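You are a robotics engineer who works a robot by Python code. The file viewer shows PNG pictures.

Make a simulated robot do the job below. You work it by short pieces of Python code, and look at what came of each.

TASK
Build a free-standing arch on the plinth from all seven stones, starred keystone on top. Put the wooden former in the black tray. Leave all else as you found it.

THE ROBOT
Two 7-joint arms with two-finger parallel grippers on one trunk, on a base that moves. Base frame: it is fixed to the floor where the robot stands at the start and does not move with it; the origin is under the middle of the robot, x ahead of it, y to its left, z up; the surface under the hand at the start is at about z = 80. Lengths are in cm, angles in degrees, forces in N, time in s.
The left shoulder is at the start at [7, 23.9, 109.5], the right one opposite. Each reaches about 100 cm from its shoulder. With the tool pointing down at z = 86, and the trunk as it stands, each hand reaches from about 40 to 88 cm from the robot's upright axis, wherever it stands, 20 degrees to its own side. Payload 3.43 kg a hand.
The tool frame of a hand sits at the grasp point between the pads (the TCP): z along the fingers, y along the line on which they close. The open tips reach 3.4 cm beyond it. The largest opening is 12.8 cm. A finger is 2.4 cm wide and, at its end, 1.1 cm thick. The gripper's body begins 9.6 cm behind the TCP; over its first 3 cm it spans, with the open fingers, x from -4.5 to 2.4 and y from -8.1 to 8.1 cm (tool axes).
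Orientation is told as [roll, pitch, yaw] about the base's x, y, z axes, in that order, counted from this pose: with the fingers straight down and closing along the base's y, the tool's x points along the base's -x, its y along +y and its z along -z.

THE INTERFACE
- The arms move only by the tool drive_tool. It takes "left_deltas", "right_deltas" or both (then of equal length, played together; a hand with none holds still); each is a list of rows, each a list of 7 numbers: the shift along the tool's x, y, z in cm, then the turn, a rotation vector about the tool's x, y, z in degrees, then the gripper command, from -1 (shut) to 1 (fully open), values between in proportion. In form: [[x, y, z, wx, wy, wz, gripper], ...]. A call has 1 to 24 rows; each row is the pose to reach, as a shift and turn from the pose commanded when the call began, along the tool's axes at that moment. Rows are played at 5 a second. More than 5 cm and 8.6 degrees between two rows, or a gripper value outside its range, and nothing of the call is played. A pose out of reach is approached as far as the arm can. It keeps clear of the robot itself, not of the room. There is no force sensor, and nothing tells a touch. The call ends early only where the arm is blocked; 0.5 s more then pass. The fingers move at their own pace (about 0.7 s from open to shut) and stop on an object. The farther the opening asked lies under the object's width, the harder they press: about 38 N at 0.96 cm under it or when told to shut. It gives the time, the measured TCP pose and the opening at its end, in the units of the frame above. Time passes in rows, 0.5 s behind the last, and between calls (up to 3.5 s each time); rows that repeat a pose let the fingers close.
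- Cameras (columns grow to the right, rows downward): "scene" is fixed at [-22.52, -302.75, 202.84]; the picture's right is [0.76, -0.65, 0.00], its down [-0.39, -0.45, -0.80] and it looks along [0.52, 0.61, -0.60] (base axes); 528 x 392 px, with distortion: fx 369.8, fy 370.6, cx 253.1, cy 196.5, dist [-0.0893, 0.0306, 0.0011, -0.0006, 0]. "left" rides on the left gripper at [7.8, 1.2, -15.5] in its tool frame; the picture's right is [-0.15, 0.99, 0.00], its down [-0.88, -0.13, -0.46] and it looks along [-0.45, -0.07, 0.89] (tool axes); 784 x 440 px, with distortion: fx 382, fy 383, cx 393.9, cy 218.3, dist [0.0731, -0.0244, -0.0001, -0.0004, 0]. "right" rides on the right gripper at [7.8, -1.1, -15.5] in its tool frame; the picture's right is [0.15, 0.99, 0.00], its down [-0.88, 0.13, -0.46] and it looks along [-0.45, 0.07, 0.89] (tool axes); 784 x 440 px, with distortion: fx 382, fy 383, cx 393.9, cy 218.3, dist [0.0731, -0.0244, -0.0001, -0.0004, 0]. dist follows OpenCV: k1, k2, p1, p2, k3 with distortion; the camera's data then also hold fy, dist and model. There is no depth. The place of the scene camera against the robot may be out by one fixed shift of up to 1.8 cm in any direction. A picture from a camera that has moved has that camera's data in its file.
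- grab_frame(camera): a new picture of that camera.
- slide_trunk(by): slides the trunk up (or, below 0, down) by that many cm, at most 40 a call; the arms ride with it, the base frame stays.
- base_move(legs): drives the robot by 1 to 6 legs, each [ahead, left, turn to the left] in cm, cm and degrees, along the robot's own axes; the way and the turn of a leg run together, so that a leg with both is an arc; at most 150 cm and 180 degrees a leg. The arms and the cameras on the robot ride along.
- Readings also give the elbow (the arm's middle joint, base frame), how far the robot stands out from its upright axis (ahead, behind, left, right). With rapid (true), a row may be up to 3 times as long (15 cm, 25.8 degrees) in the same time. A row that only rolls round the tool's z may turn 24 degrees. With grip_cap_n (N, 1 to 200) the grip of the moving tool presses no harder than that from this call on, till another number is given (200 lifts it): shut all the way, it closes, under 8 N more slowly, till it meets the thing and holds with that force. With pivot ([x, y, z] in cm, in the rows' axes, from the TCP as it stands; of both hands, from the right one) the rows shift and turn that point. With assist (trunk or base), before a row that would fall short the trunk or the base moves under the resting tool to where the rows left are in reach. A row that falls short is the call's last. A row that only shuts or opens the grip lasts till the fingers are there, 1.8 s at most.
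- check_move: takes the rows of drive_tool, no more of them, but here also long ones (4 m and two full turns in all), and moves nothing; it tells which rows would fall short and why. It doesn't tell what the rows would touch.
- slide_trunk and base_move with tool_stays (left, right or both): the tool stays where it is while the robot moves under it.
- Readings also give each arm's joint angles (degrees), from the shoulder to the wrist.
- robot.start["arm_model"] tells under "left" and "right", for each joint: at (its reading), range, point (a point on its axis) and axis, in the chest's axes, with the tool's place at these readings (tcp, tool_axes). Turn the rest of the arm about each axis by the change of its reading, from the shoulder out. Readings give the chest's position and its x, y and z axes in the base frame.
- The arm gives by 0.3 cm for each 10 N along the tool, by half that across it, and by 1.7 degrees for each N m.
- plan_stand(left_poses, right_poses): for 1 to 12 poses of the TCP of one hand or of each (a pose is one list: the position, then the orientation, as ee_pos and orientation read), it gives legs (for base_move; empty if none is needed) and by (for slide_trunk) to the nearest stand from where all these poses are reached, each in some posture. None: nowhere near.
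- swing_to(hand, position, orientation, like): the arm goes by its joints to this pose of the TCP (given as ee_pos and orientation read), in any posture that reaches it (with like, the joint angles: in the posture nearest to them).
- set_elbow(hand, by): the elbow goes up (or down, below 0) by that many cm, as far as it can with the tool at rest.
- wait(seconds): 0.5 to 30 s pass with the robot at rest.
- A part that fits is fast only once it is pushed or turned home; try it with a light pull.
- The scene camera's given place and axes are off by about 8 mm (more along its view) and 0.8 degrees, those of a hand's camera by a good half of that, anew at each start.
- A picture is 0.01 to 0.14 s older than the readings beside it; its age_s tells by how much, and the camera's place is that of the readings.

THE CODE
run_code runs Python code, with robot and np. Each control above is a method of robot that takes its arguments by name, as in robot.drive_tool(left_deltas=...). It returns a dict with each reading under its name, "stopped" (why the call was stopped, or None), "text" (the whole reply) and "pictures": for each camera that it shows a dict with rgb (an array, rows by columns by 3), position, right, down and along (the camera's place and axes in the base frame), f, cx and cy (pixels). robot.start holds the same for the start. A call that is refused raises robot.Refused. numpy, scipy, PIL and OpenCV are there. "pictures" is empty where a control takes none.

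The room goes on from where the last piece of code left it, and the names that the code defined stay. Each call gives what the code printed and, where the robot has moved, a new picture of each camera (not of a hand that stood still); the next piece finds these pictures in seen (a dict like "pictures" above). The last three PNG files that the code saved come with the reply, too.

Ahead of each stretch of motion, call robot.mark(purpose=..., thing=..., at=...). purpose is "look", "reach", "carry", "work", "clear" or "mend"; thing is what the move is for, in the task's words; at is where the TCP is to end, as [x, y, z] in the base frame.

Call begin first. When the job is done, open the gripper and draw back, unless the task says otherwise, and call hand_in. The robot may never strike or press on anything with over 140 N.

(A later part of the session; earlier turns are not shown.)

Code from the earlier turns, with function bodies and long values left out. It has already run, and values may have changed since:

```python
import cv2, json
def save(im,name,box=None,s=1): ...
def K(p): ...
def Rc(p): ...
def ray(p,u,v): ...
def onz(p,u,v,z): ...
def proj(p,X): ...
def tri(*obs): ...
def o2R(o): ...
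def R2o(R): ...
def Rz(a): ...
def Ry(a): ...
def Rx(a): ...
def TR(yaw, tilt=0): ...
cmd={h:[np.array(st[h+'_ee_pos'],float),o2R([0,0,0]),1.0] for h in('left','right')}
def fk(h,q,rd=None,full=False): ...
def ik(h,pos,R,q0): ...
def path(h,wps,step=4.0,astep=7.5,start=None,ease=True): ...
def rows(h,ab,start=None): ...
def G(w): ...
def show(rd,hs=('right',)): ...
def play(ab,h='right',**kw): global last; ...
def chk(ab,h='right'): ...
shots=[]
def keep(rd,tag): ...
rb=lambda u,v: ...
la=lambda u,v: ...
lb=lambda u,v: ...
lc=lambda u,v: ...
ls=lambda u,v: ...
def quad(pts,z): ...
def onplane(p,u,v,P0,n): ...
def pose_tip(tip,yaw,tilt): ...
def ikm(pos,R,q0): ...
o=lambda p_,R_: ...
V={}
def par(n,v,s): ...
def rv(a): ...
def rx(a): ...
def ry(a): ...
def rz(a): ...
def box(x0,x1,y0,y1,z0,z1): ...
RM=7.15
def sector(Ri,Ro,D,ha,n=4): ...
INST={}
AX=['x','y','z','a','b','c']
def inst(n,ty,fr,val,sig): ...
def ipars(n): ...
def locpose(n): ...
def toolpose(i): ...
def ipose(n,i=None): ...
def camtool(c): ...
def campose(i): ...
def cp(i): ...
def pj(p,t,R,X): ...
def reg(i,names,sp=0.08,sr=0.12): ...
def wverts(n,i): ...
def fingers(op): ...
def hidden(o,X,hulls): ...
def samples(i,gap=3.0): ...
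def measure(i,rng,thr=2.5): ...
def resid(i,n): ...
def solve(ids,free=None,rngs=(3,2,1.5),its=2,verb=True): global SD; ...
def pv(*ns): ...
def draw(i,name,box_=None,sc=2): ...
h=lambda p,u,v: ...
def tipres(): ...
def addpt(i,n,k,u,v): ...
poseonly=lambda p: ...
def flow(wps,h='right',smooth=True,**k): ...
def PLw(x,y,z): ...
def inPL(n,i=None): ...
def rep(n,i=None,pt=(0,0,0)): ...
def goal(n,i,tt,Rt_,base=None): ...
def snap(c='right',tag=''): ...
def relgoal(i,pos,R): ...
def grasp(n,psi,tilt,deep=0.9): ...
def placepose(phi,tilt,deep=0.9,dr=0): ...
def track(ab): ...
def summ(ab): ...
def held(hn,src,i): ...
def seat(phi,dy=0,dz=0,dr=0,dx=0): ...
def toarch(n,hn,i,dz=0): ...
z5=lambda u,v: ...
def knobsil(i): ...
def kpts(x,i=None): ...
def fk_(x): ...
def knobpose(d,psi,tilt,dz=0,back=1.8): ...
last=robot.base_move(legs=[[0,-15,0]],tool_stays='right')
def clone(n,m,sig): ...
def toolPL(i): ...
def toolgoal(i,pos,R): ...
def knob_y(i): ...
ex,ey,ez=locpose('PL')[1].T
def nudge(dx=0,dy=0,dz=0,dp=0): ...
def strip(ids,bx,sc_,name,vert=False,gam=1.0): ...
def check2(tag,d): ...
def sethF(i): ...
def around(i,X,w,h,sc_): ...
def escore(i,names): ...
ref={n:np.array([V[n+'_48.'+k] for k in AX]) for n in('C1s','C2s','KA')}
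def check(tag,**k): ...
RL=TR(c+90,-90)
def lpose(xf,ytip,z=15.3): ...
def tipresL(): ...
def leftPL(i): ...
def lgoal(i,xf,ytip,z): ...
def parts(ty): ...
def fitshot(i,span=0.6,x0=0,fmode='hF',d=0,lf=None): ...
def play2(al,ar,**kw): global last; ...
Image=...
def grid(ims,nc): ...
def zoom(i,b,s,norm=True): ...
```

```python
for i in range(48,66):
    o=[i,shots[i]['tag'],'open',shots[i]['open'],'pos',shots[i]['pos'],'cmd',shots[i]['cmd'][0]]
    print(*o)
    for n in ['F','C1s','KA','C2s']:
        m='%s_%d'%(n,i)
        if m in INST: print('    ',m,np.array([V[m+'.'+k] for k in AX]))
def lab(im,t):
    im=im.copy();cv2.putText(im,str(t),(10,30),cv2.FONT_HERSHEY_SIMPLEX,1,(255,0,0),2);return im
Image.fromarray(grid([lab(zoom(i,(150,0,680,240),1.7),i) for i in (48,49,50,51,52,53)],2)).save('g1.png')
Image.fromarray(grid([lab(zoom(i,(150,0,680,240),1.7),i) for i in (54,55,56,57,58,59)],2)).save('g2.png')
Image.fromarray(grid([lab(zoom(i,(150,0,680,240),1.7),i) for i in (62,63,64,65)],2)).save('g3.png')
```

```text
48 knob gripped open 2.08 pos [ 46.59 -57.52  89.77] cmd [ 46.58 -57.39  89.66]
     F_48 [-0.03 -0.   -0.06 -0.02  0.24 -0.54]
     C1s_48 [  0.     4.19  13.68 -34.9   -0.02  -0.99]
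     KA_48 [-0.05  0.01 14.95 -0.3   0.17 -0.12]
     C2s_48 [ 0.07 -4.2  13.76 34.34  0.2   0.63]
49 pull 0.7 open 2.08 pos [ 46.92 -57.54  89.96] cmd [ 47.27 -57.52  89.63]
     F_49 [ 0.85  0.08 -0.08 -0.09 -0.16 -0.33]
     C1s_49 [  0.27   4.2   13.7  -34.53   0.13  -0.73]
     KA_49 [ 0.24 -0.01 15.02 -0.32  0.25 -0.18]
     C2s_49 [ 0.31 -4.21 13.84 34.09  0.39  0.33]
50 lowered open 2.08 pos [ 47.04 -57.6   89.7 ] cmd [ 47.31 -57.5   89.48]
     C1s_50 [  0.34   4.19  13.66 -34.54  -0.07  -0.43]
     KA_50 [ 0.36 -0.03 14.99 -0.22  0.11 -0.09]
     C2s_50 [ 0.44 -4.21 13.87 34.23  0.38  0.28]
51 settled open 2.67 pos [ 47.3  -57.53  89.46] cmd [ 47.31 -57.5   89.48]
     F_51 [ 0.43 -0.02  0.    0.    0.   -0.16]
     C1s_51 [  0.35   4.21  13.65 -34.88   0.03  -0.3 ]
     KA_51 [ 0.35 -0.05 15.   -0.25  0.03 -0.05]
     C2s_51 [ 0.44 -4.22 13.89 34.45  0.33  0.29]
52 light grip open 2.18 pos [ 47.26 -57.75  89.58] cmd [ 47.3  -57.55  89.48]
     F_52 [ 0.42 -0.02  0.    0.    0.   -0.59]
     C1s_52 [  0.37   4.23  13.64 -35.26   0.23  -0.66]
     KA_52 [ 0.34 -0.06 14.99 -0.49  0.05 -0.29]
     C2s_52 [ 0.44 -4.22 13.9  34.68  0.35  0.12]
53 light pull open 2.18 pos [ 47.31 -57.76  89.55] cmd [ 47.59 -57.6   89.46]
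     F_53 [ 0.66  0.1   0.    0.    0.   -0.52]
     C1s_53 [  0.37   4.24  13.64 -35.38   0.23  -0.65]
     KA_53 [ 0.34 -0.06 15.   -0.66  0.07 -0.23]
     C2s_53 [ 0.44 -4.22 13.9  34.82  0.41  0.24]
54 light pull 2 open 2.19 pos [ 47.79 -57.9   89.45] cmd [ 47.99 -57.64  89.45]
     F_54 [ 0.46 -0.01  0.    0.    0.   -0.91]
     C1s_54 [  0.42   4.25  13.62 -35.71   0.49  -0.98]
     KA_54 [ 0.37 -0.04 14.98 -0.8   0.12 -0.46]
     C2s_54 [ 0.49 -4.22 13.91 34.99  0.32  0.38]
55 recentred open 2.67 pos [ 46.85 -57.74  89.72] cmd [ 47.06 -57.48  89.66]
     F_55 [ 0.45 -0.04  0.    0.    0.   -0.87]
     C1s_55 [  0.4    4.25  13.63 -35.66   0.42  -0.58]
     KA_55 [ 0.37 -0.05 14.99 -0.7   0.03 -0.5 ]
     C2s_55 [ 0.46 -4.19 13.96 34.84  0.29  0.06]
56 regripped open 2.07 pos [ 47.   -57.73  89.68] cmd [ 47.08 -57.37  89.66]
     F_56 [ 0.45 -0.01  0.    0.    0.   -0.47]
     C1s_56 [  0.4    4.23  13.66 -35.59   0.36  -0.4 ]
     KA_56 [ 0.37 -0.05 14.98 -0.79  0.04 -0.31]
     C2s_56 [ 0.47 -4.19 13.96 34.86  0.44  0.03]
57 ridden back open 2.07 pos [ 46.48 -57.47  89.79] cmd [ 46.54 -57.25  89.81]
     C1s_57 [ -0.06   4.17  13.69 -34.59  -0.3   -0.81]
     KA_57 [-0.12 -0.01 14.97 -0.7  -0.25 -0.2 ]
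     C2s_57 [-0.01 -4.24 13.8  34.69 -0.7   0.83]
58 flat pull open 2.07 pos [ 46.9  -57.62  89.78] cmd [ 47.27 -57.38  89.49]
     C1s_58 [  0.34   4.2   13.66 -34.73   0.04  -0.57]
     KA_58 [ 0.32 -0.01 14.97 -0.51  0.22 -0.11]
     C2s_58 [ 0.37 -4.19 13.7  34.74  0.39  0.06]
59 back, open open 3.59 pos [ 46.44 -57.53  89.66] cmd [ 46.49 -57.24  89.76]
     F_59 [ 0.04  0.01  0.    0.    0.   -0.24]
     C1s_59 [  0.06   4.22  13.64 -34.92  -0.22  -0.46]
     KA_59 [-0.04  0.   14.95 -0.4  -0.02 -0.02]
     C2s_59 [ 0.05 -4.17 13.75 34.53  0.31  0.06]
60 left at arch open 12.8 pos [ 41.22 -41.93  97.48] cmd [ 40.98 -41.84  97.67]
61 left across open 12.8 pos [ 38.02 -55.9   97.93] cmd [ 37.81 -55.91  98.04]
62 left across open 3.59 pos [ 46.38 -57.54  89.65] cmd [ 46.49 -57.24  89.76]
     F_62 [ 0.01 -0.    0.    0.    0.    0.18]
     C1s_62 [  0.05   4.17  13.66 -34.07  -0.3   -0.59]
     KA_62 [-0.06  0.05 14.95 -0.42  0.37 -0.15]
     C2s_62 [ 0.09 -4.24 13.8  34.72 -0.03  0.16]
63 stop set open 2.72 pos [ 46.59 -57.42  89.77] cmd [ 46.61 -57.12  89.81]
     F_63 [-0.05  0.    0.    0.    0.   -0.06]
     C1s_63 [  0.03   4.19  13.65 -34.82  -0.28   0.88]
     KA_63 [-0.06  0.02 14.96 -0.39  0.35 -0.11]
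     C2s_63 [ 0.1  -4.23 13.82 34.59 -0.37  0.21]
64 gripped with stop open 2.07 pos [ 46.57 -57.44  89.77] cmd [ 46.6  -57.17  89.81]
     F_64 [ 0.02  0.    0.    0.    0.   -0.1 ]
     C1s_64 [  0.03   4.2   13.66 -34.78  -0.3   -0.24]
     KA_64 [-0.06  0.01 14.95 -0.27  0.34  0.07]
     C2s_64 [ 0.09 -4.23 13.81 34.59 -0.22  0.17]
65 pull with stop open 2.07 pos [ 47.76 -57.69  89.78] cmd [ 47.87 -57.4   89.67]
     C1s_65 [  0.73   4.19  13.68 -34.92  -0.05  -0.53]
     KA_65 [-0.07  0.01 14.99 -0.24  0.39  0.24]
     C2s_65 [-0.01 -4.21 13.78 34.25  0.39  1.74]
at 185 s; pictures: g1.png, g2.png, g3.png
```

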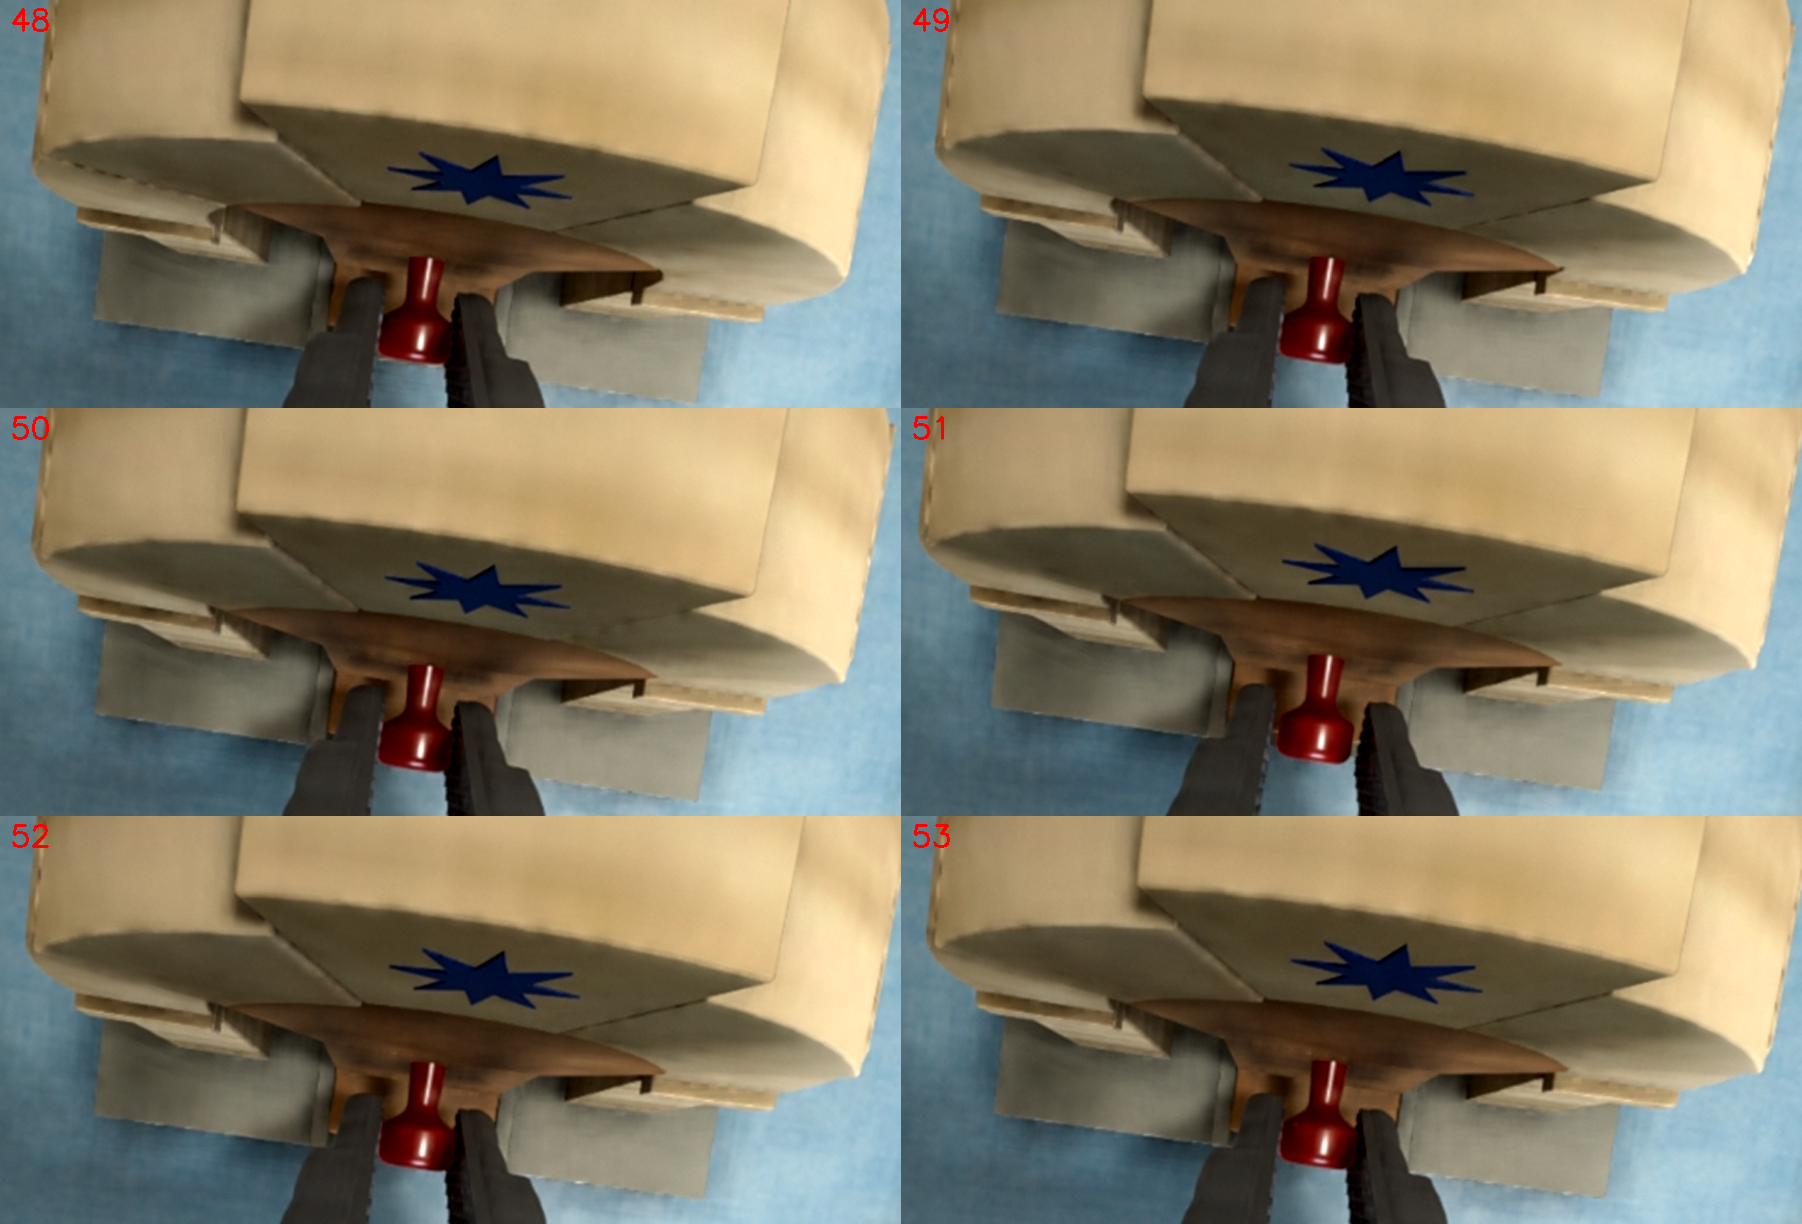

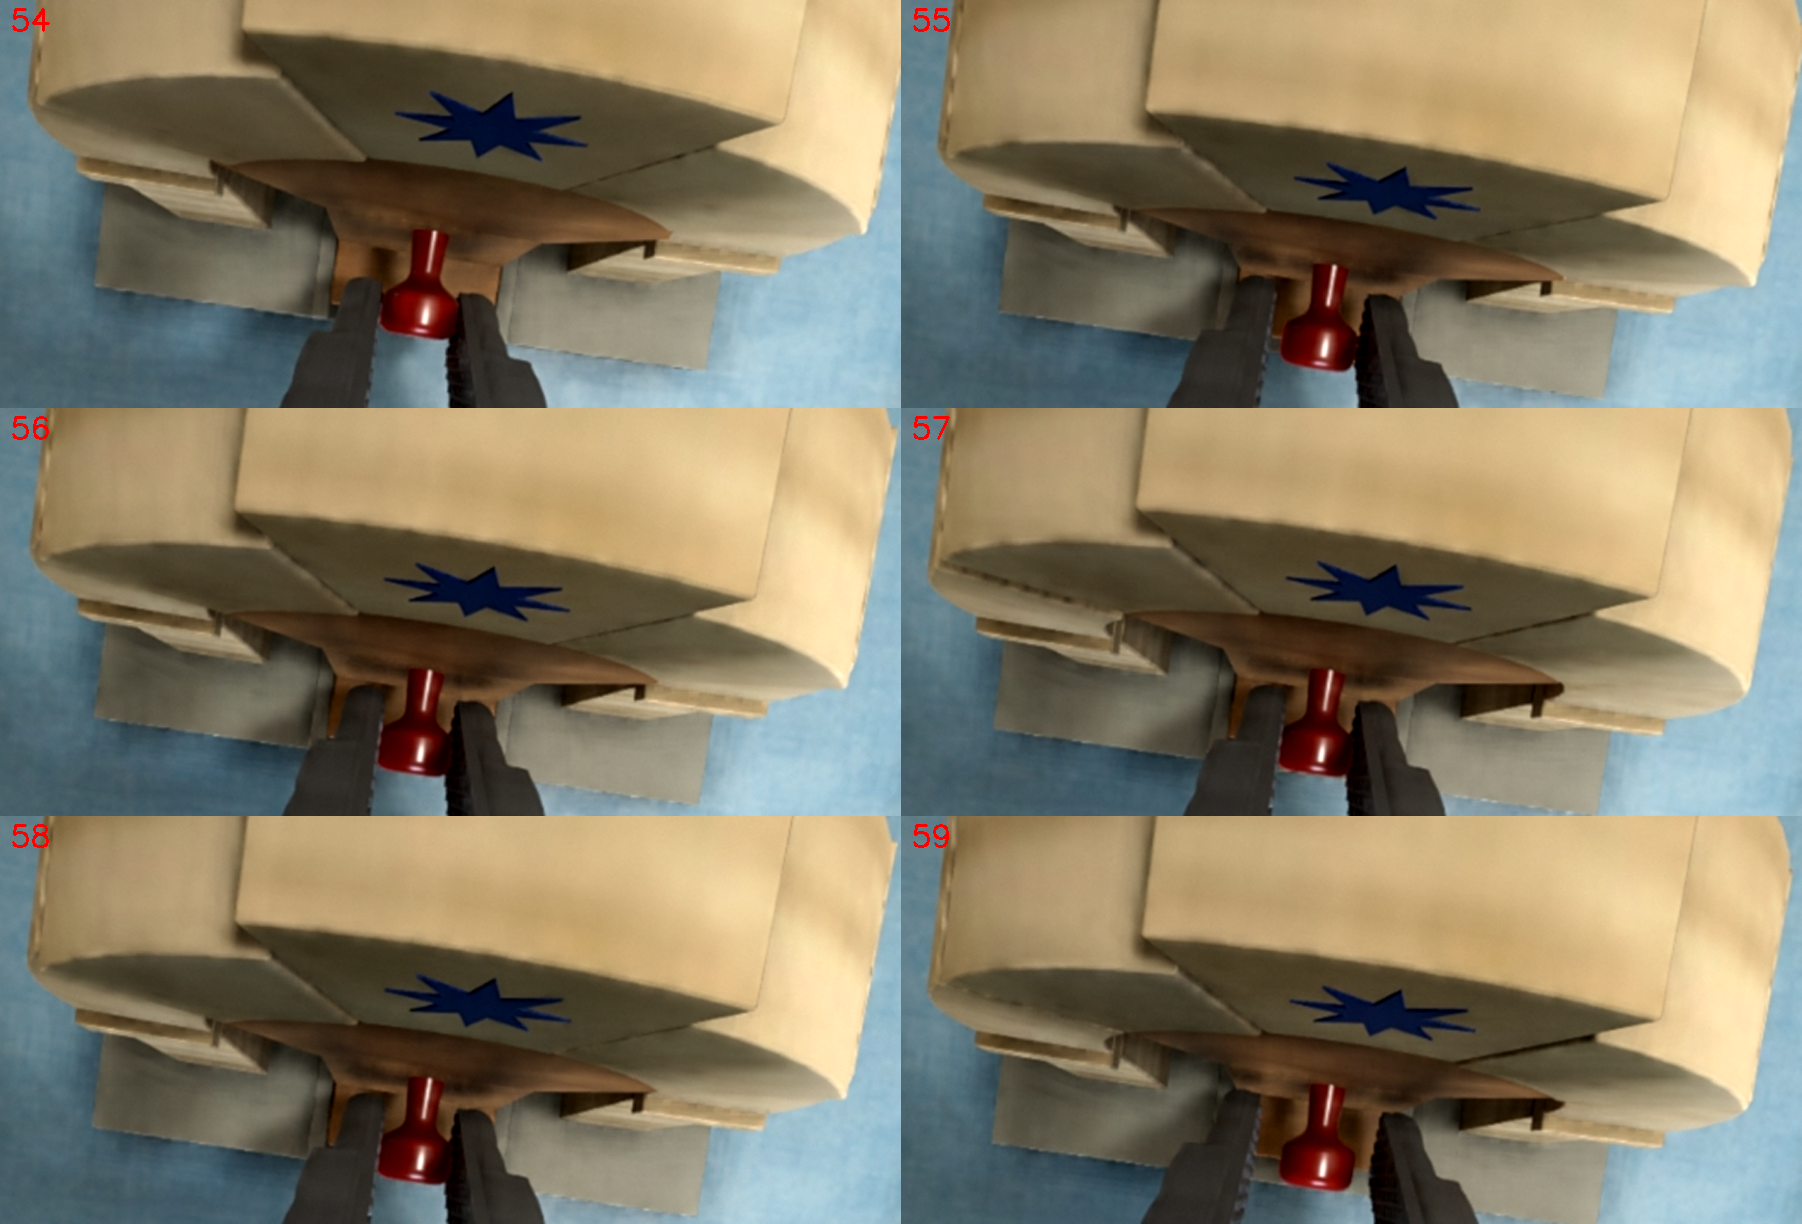

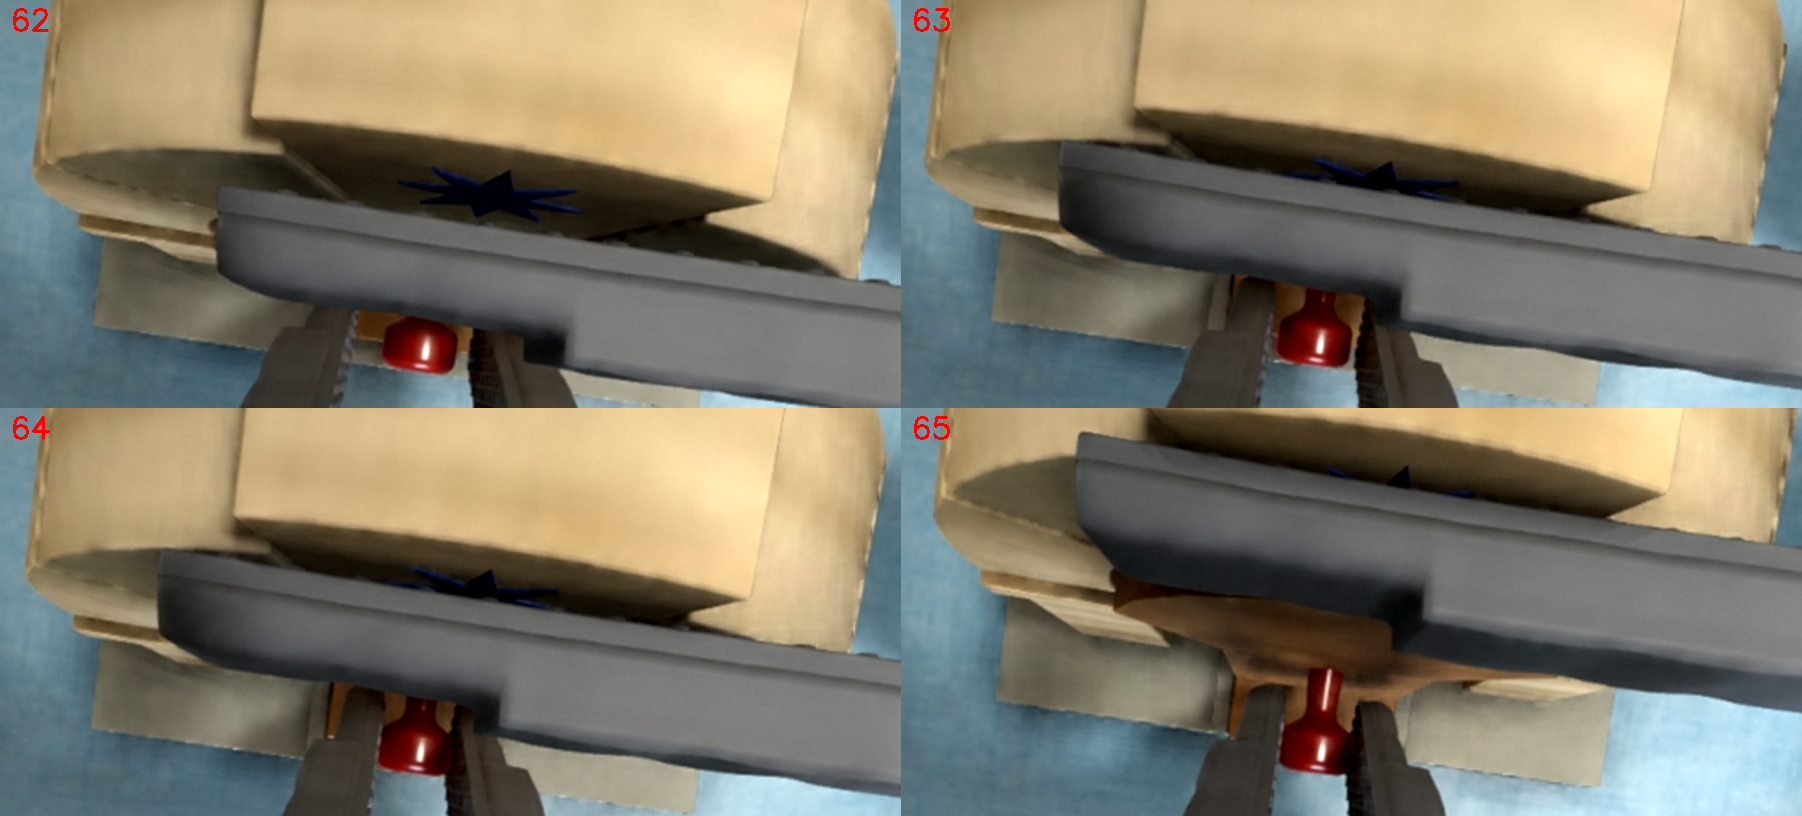

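```python
acc=[robot.grab_frame(camera='scene')['pictures']['scene'] for _ in range(4)]
ps=acc[0];sim=np.mean([a['rgb'] for a in acc],0)
cor=np.array([PLw(x,y,0) for x,y in((-4.97,-11.47),(4.97,-11.47),(4.97,11.47),(-4.97,11.47))])
print(proj(ps,cor))
z=cv2.resize(sim[110:165,55:115].astype(np.uint8),None,fx=16,fy=16,interpolation=cv2.INTER_CUBIC);Image.fromarray(z).save('g1.png')
snap('left','fallenL');snap('right','fallenR')
```

```text
[[ 89.63 147.82]
 [104.39 144.04]
 [ 97.56 131.07]
 [ 83.64 134.44]]
shot 67 fallenL
shot 68 fallenR
at 185 s; pictures: g1.png
```

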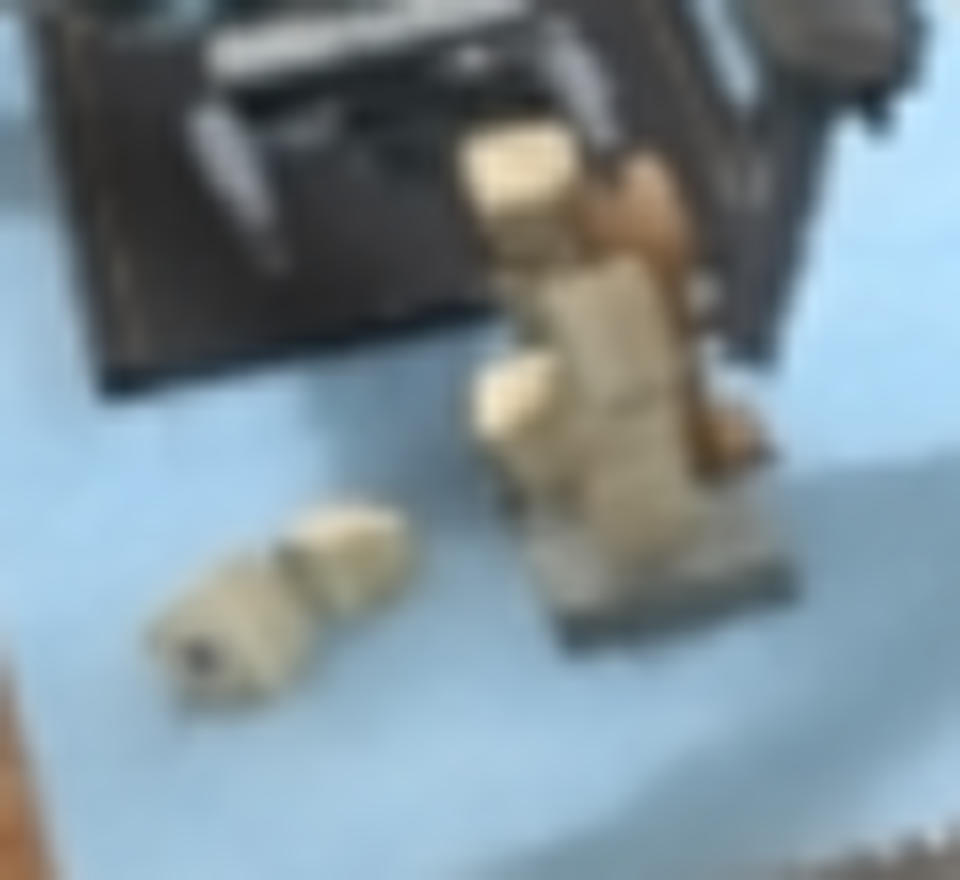

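```python
t0_,Rp_=locpose('PL');toP=lambda X:(np.array(X)-t0_)@Rp_
for nm,u,v,z_ in(('K',68.9,148.9,82.5),('Ca',76.1,144.2,82.3),('Cb',87.6,136.4,84.6)):
    X=onz(ps,u,v,z_);print(nm,X,toP(X))
for u,v in((55+0/16,110+660/16),(55+55/16,110+880/16)): print('table edge',onz(ps,u,v,80.3),toP(onz(ps,u,v,80.3)))
# fit B2 (left cam) and B1/B2 (right cam)
reg(67,['PL','A2'],0.15,0.2);reg(68,['PL','A1','A2'],0.12,0.15)
inst('B1t','vous','plinth',[0,7.3,10.17,-72,0,15],[.5,.5,.03,.3,.3,8]);inst('B2t','vous','plinth',[0,-7.3,10.17,72,0,-15],[.5,.5,.03,.3,.3,8])
inst('F_67','former','plinth',[2.45,0,0,0,0,0],[.2,.1,0,0,0,.5])
shots[67]['inst']=['PL','A2','B2t','F_67'];shots[68]['inst']=['PL','A1','A2','B1t','B2t','F_67']
draw(67,'g1.png',(220,160,480,340),5);draw(68,'g2.png',(100,0,784,260),2)
```

```text
K [ 23.46 -59.    82.5 ] [-17.63  -5.57   0.13]
Ca [ 29.64 -55.31  82.3 ] [-12.2   -0.85  -0.07]
Cb [ 38.86 -54.15  84.6 ] [-3.32  1.92  2.23]
table edge [ 15.81 -51.22  80.3 ] [-26.53   0.74  -2.07]
table edge [ 11.94 -71.36  80.3 ] [-26.8  -19.76  -2.07]
at 185 s; pictures: g1.png, g2.png
```

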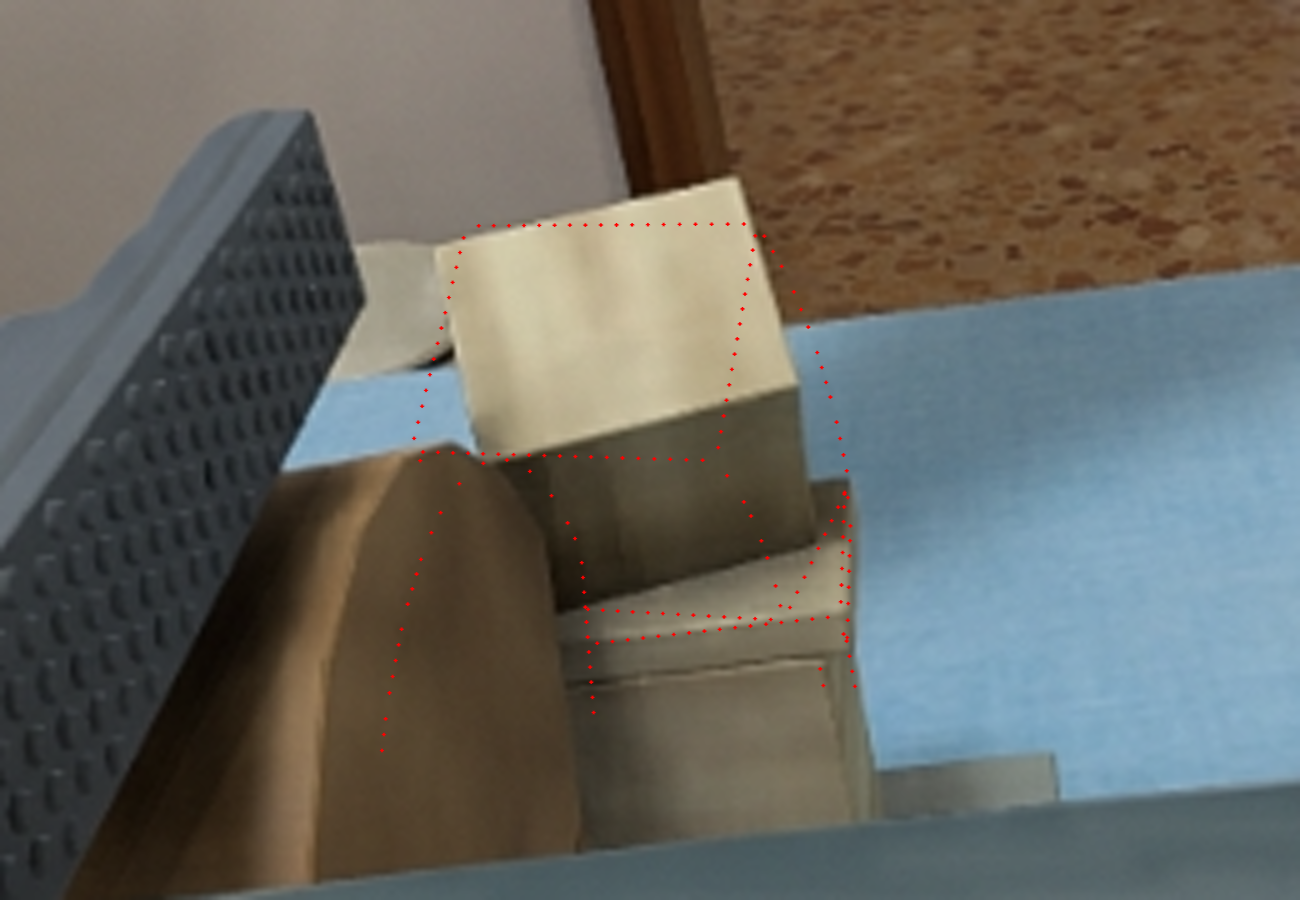

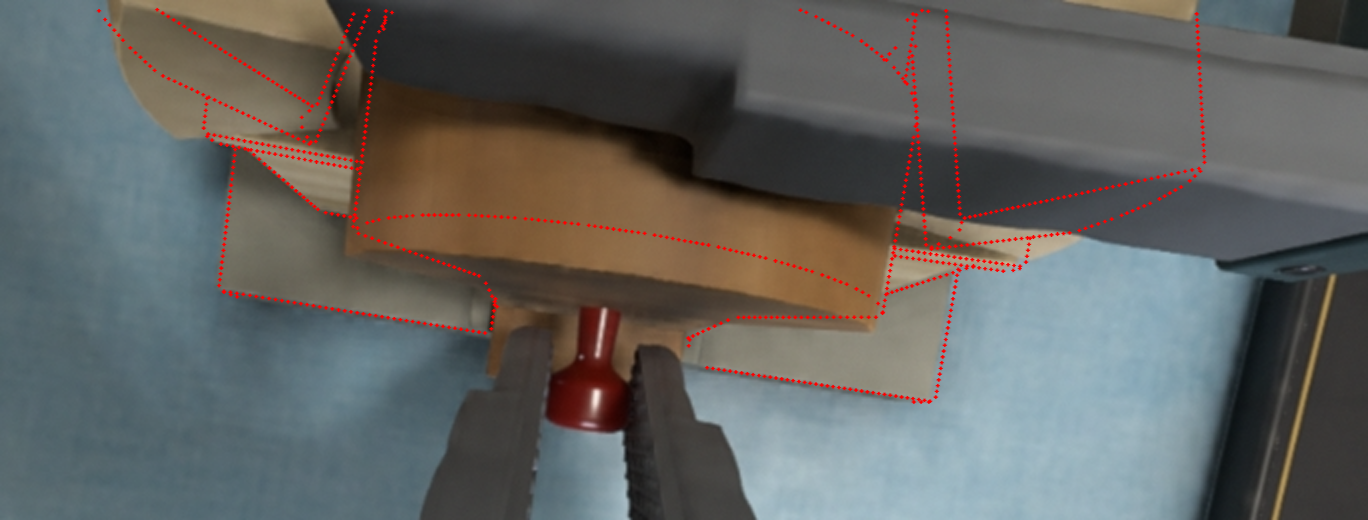

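```python
inst('B1t','vous','plinth',[0,7.3,10.17,-72,0,-5],[.5,.5,.03,.3,.3,8]);inst('B2t','vous','plinth',[0,-7.6,10.17,72,0,10],[.5,.5,.03,.3,.3,8])
inst('F_67','former','plinth',[2.3,0,0.15,0,3,0],[.3,.1,0.2,0.3,3,.5])
inst('LF_68','lf','plinth',[V['LF_64.'+k] for k in AX],[.3,0,0,0,0,1]);shots[68]['inst']+=['LF_68']
solve([67,68],free=lambda p:p.split('.')[0] in ('B1t','B2t','F_67','s67','s68','LF_68'),rngs=(10,8,6,4,3,2,1.5));pv('B1t','B2t','F_67','s67','s68')
draw(67,'g1.png',(220,160,480,340),5);draw(68,'g2.png',(100,0,784,260),2)
toolPL(68);rep('hF',68)
Image.fromarray(grid([lab(zoom(i,(250,80,560,240),3),i) for i in (58,64,65,68)],2)).save('g3.png')
```

```text
median res 0.213 32 params

B1t [ -0.02   7.34  10.17 -72.     0.    -6.91] sd [0.05 0.04 0.03 0.29 0.3  1.87] 
B2t [ 0.3  -7.81 10.19 72.1   0.43 14.46] sd [0.01 0.02 0.02 0.18 0.11 0.2 ] 
F_67 [ 2.29 -0.03  0.15 -0.12  3.8   0.82] sd [0.02 0.02 0.02 0.13 0.08 0.06] 
s67 [ 0.14  0.13  0.11  0.2   0.08 -0.2 ] sd [0.02 0.05 0.04 0.16 0.13 0.13] 
s68 [0.1  0.11 0.   0.04 0.37 0.11] sd [0.01 0.02 0.01 0.08 0.05 0.03] 
grip point in plinth [6.8  0.06 5.61] rot err [-0.01 -0.1   0.5 ]
hF in plinth [ 2.67  0.01 -0.03] rpy [ 0.15 -0.09  0.28]
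at 185 s; pictures: g1.png, g2.png, g3.png
```

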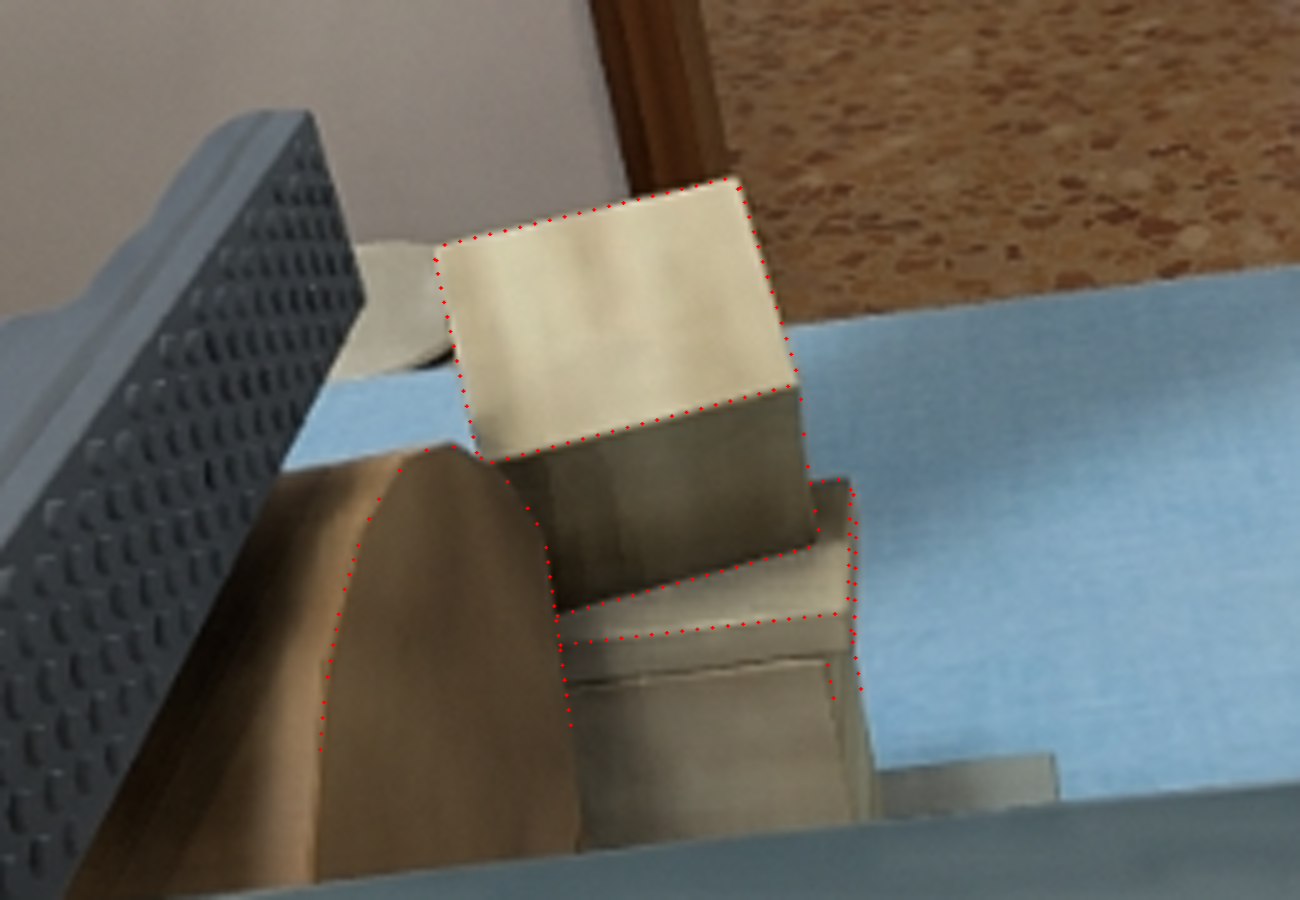

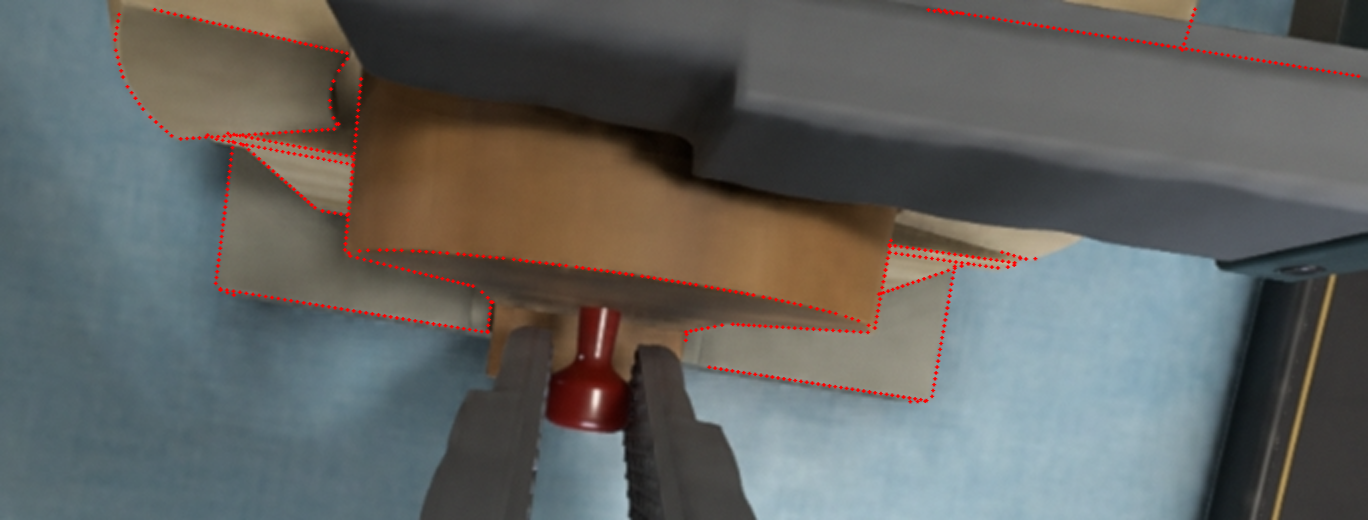

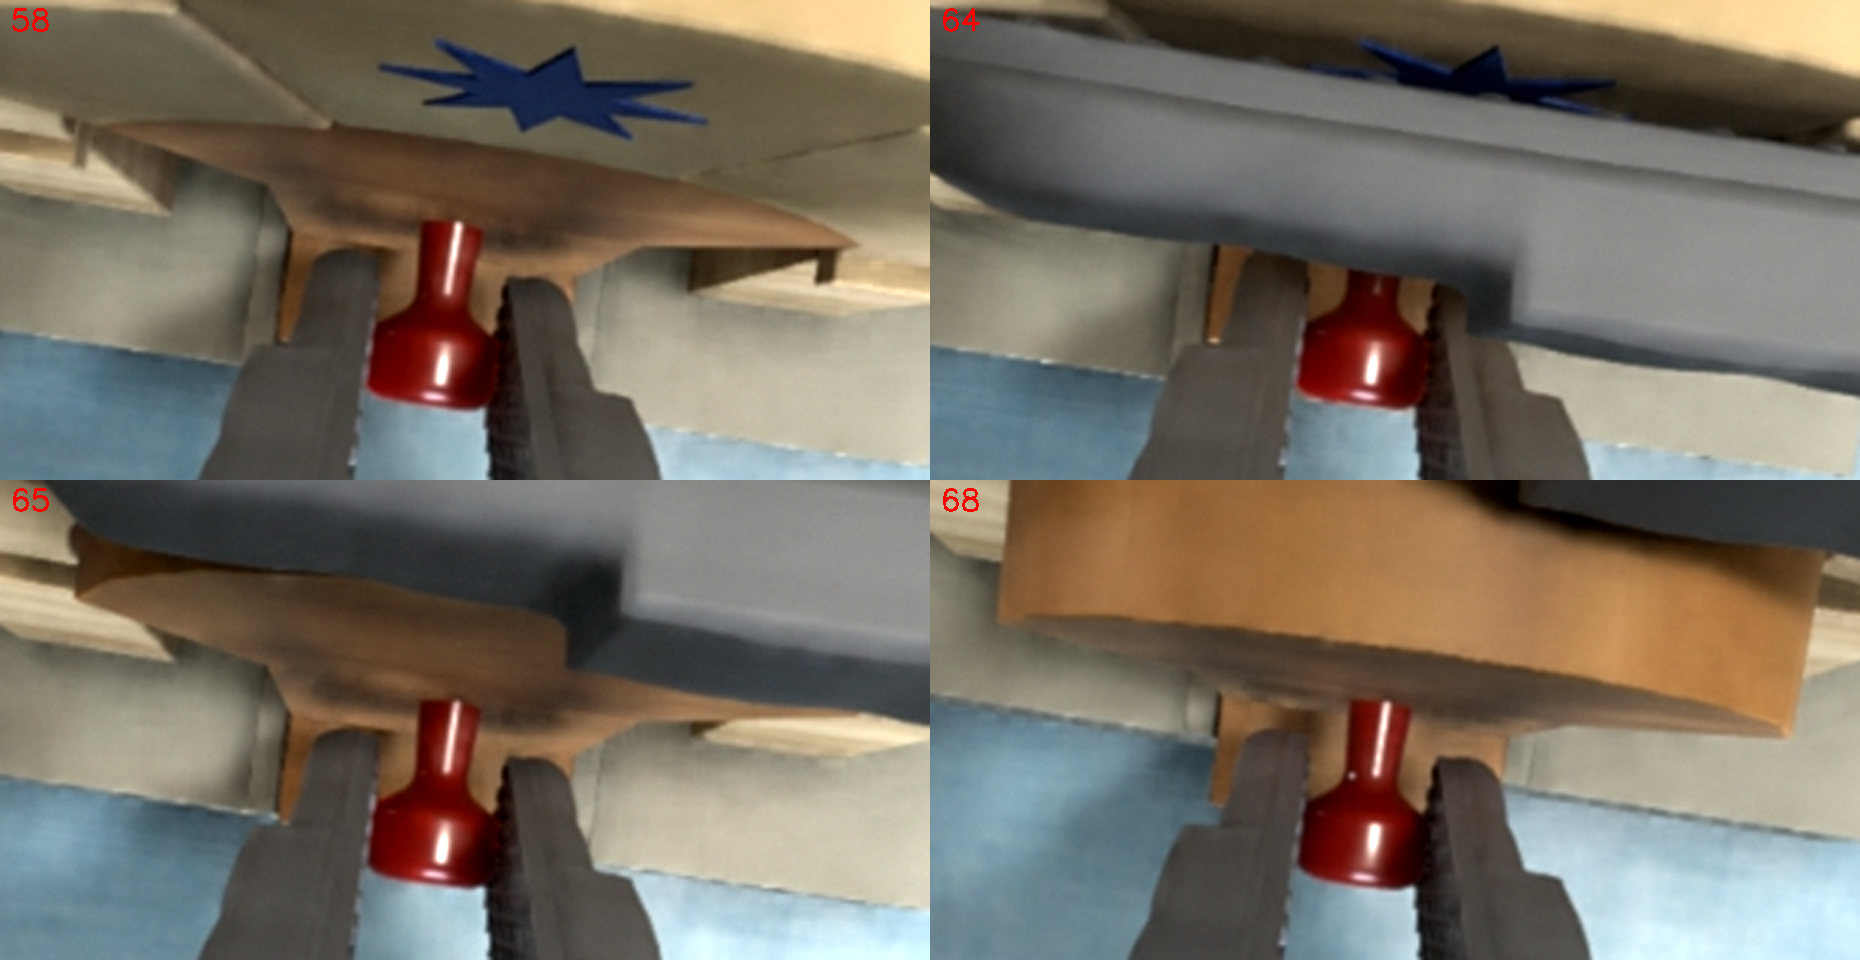

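```python
def Lp(x,y,z,pitch): return PLw(x,y,z),rv(ex*pitch)@RL
print(rv(ex*35)@RL[:,2], toP(cmd['left'][0]))
pa_,Ra_=Lp(-5.5,3.5,17.5,3);pb_,Rb_=Lp(-10,13,20,35)
ab=flow([(pa_,Ra_,1,2.0),(pb_,Rb_,1,3.0)],h='left');chk(ab,'left')
q=np.array(last['left_joint angles'])
for p_,R_,_ in ab:
    q,e=ik('left',p_,R_,q);pts=fk('left',q,full=True)[2];print(toP(p_),q.round(0),round(e,2),'elb',pts[3].round(0),'wr',pts[5].round(0))
```

```text
[-0.14 -0.81 -0.57] [-4.62 -0.5  15.57]
every row is in reach
[-4.68 -0.24 15.7 ] [ 62.  -6. -87.  82. -36.  13. -82.] 0.0 elb [37.  1. 99.] wr [ 41. -33.  98.]
[-4.91  0.83 16.21] [ 64.  -5. -88.  84. -35.  12. -81.] 0.0 elb [ 37.   2. 100.] wr [ 41. -32.  99.]
[-5.21  2.17 16.86] [ 67.  -3. -90.  87. -34.  10. -79.] 0.0 elb [ 38.   3. 101.] wr [ 41. -30. 100.]
[-5.62  3.61 17.47] [ 71.  -1. -93.  91. -33.   8. -77.] 0.0 elb [ 39.   5. 104.] wr [ 41. -29. 102.]
[-6.4  5.4 18. ] [ 79.   1. -99.  96. -30.   4. -72.] 0.0 elb [ 41.   6. 110.] wr [ 41. -27. 104.]
[-7.3  7.3 18.5] [  89.    2. -106.  100.  -26.    1.  -68.] 0.0 elb [ 42.   7. 117.] wr [ 40. -26. 107.]
[-8.2  9.2 19. ] [  98.    1. -111.  104.  -22.   -1.  -64.] 0.0 elb [ 42.   7. 123.] wr [ 39. -25. 110.]
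[-9.1 11.1 19.5] [ 106.    1. -116.  107.  -19.   -0.  -61.] 0.0 elb [ 41.   6. 129.] wr [ 38. -24. 113.]
[-9.82 12.62 19.9 ] [ 112.   -0. -119.  109.  -17.    1.  -59.] 0.0 elb [ 39.   6. 133.] wr [ 38. -23. 115.]
[-10.  13.  20.] [ 114.   -0. -120.  110.  -16.    1.  -58.] 0.0 elb [ 39.   5. 134.] wr [ 38. -23. 116.]
at 185 s; pictures: scene, left
```

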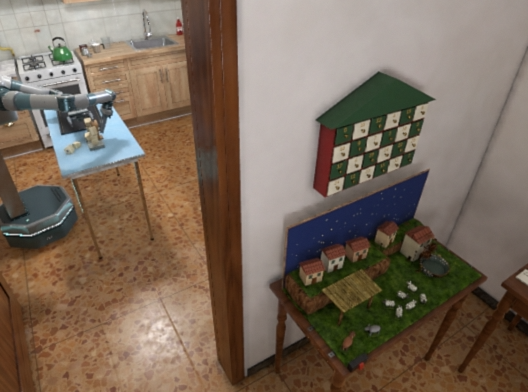

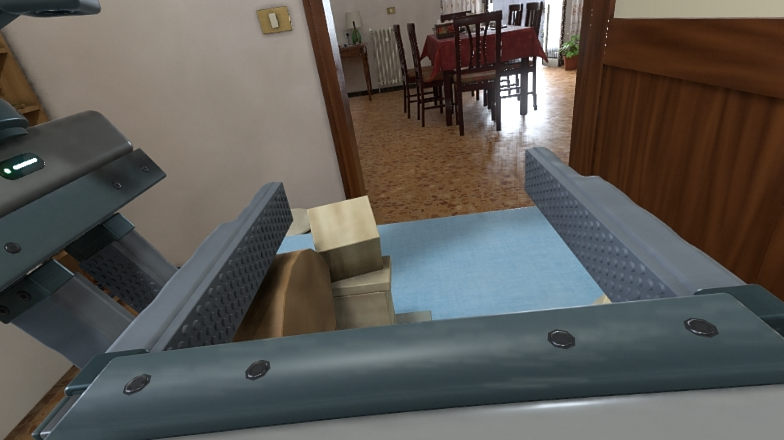

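```python
robot.mark(purpose='mend',thing='fallen stones',at=list(map(float,pb_)))
play(ab,h='left');snap('left','near side')
save(shots[-1]['p']['rgb'],'g1.png',None,2)
```

```text
left pos [ 34.53 -42.16 102.17] ori [0.1, 55.0, 80.1] open 12.8 | err [ 0.29 -0.1  -0.2 ] [0.01 0.06 0.14] q [114.2, -0.4, -119.5, 109.9, -18.8, 1.1, -55.6] elb [38.72, 5.71, 134.46]
t 187.1 stopped None chest [-7.58, -15.43, 118.17] [-8.01, -15.29, 0.1]
shot 69 near side
at 187 s; pictures: scene, left, g1.png
```

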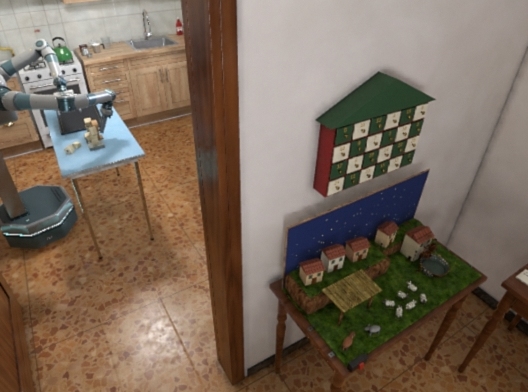

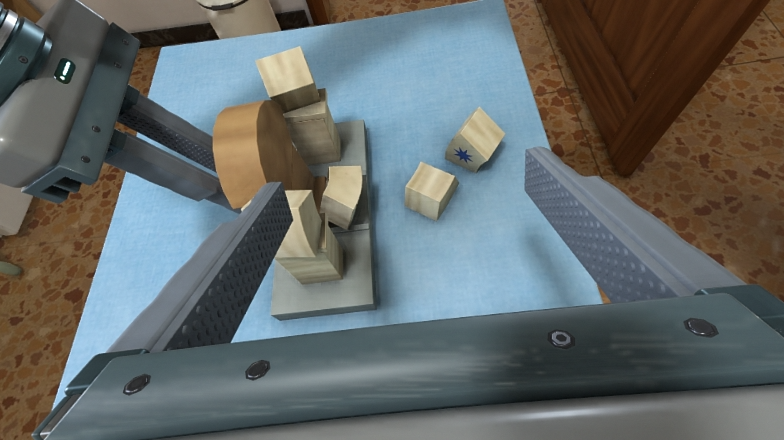

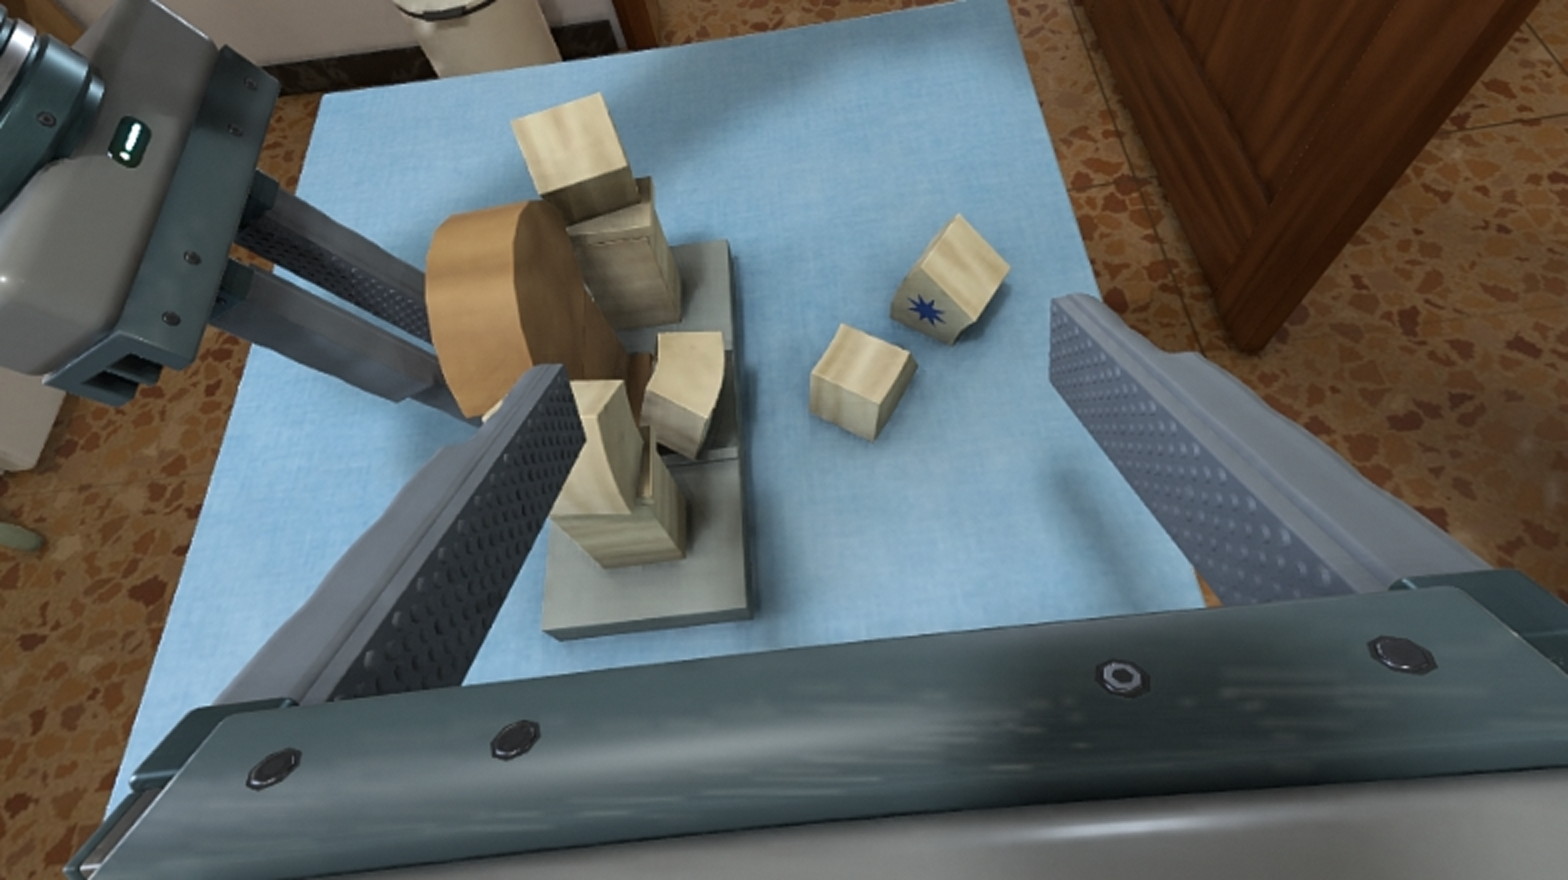

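```python
Image.fromarray(zoom(69,(390,95,520,230),8)).save('g1.png')
Image.fromarray(zoom(69,(265,150,390,300),8)).save('g2.png')
print(sector(V['Ri'],V['Ro'],V['D'],V['ha']))
```

```text
(array([[-2.09, -1.7 , -1.89],
       [-2.09, -0.86, -1.69],
       [-2.09,  0.  , -1.62],
       [-2.09,  0.86, -1.69],
       [-2.09,  1.7 , -1.89],
       [-2.09, -2.7 ,  1.2 ],
       [-2.09, -1.37,  1.52],
       [-2.09,  0.  ,  1.62],
       [-2.09,  1.37,  1.52],
       [-2.09,  2.7 ,  1.2 ],
       [ 2.09, -1.7 , -1.89],
       [ 2.09, -0.86, -1.69],
       [ 2.09,  0.  , -1.62],
       [ 2.09,  0.86, -1.69],
       [ 2.09,  1.7 , -1.89],
       [ 2.09, -2.7 ,  1.2 ],
       [ 2.09, -1.37,  1.52],
       [ 2.09,  0.  ,  1.62],
       [ 2.09,  1.37,  1.52],
       [ 2.09,  2.7 ,  1.2 ]]), [(0, 1), (1, 2), (2, 3), (3, 4), (5, 6), (6, 7), (7, 8), (8, 9), (10, 11), (11, 12), (12, 13), (13, 14), (15, 16), (16, 17), (17, 18), (18, 19), (0, 5), (10, 15), (0, 10), (5, 15), (4, 9), (14, 19), (4, 14), (9, 19)])
at 187 s; pictures: g1.png, g2.png
```

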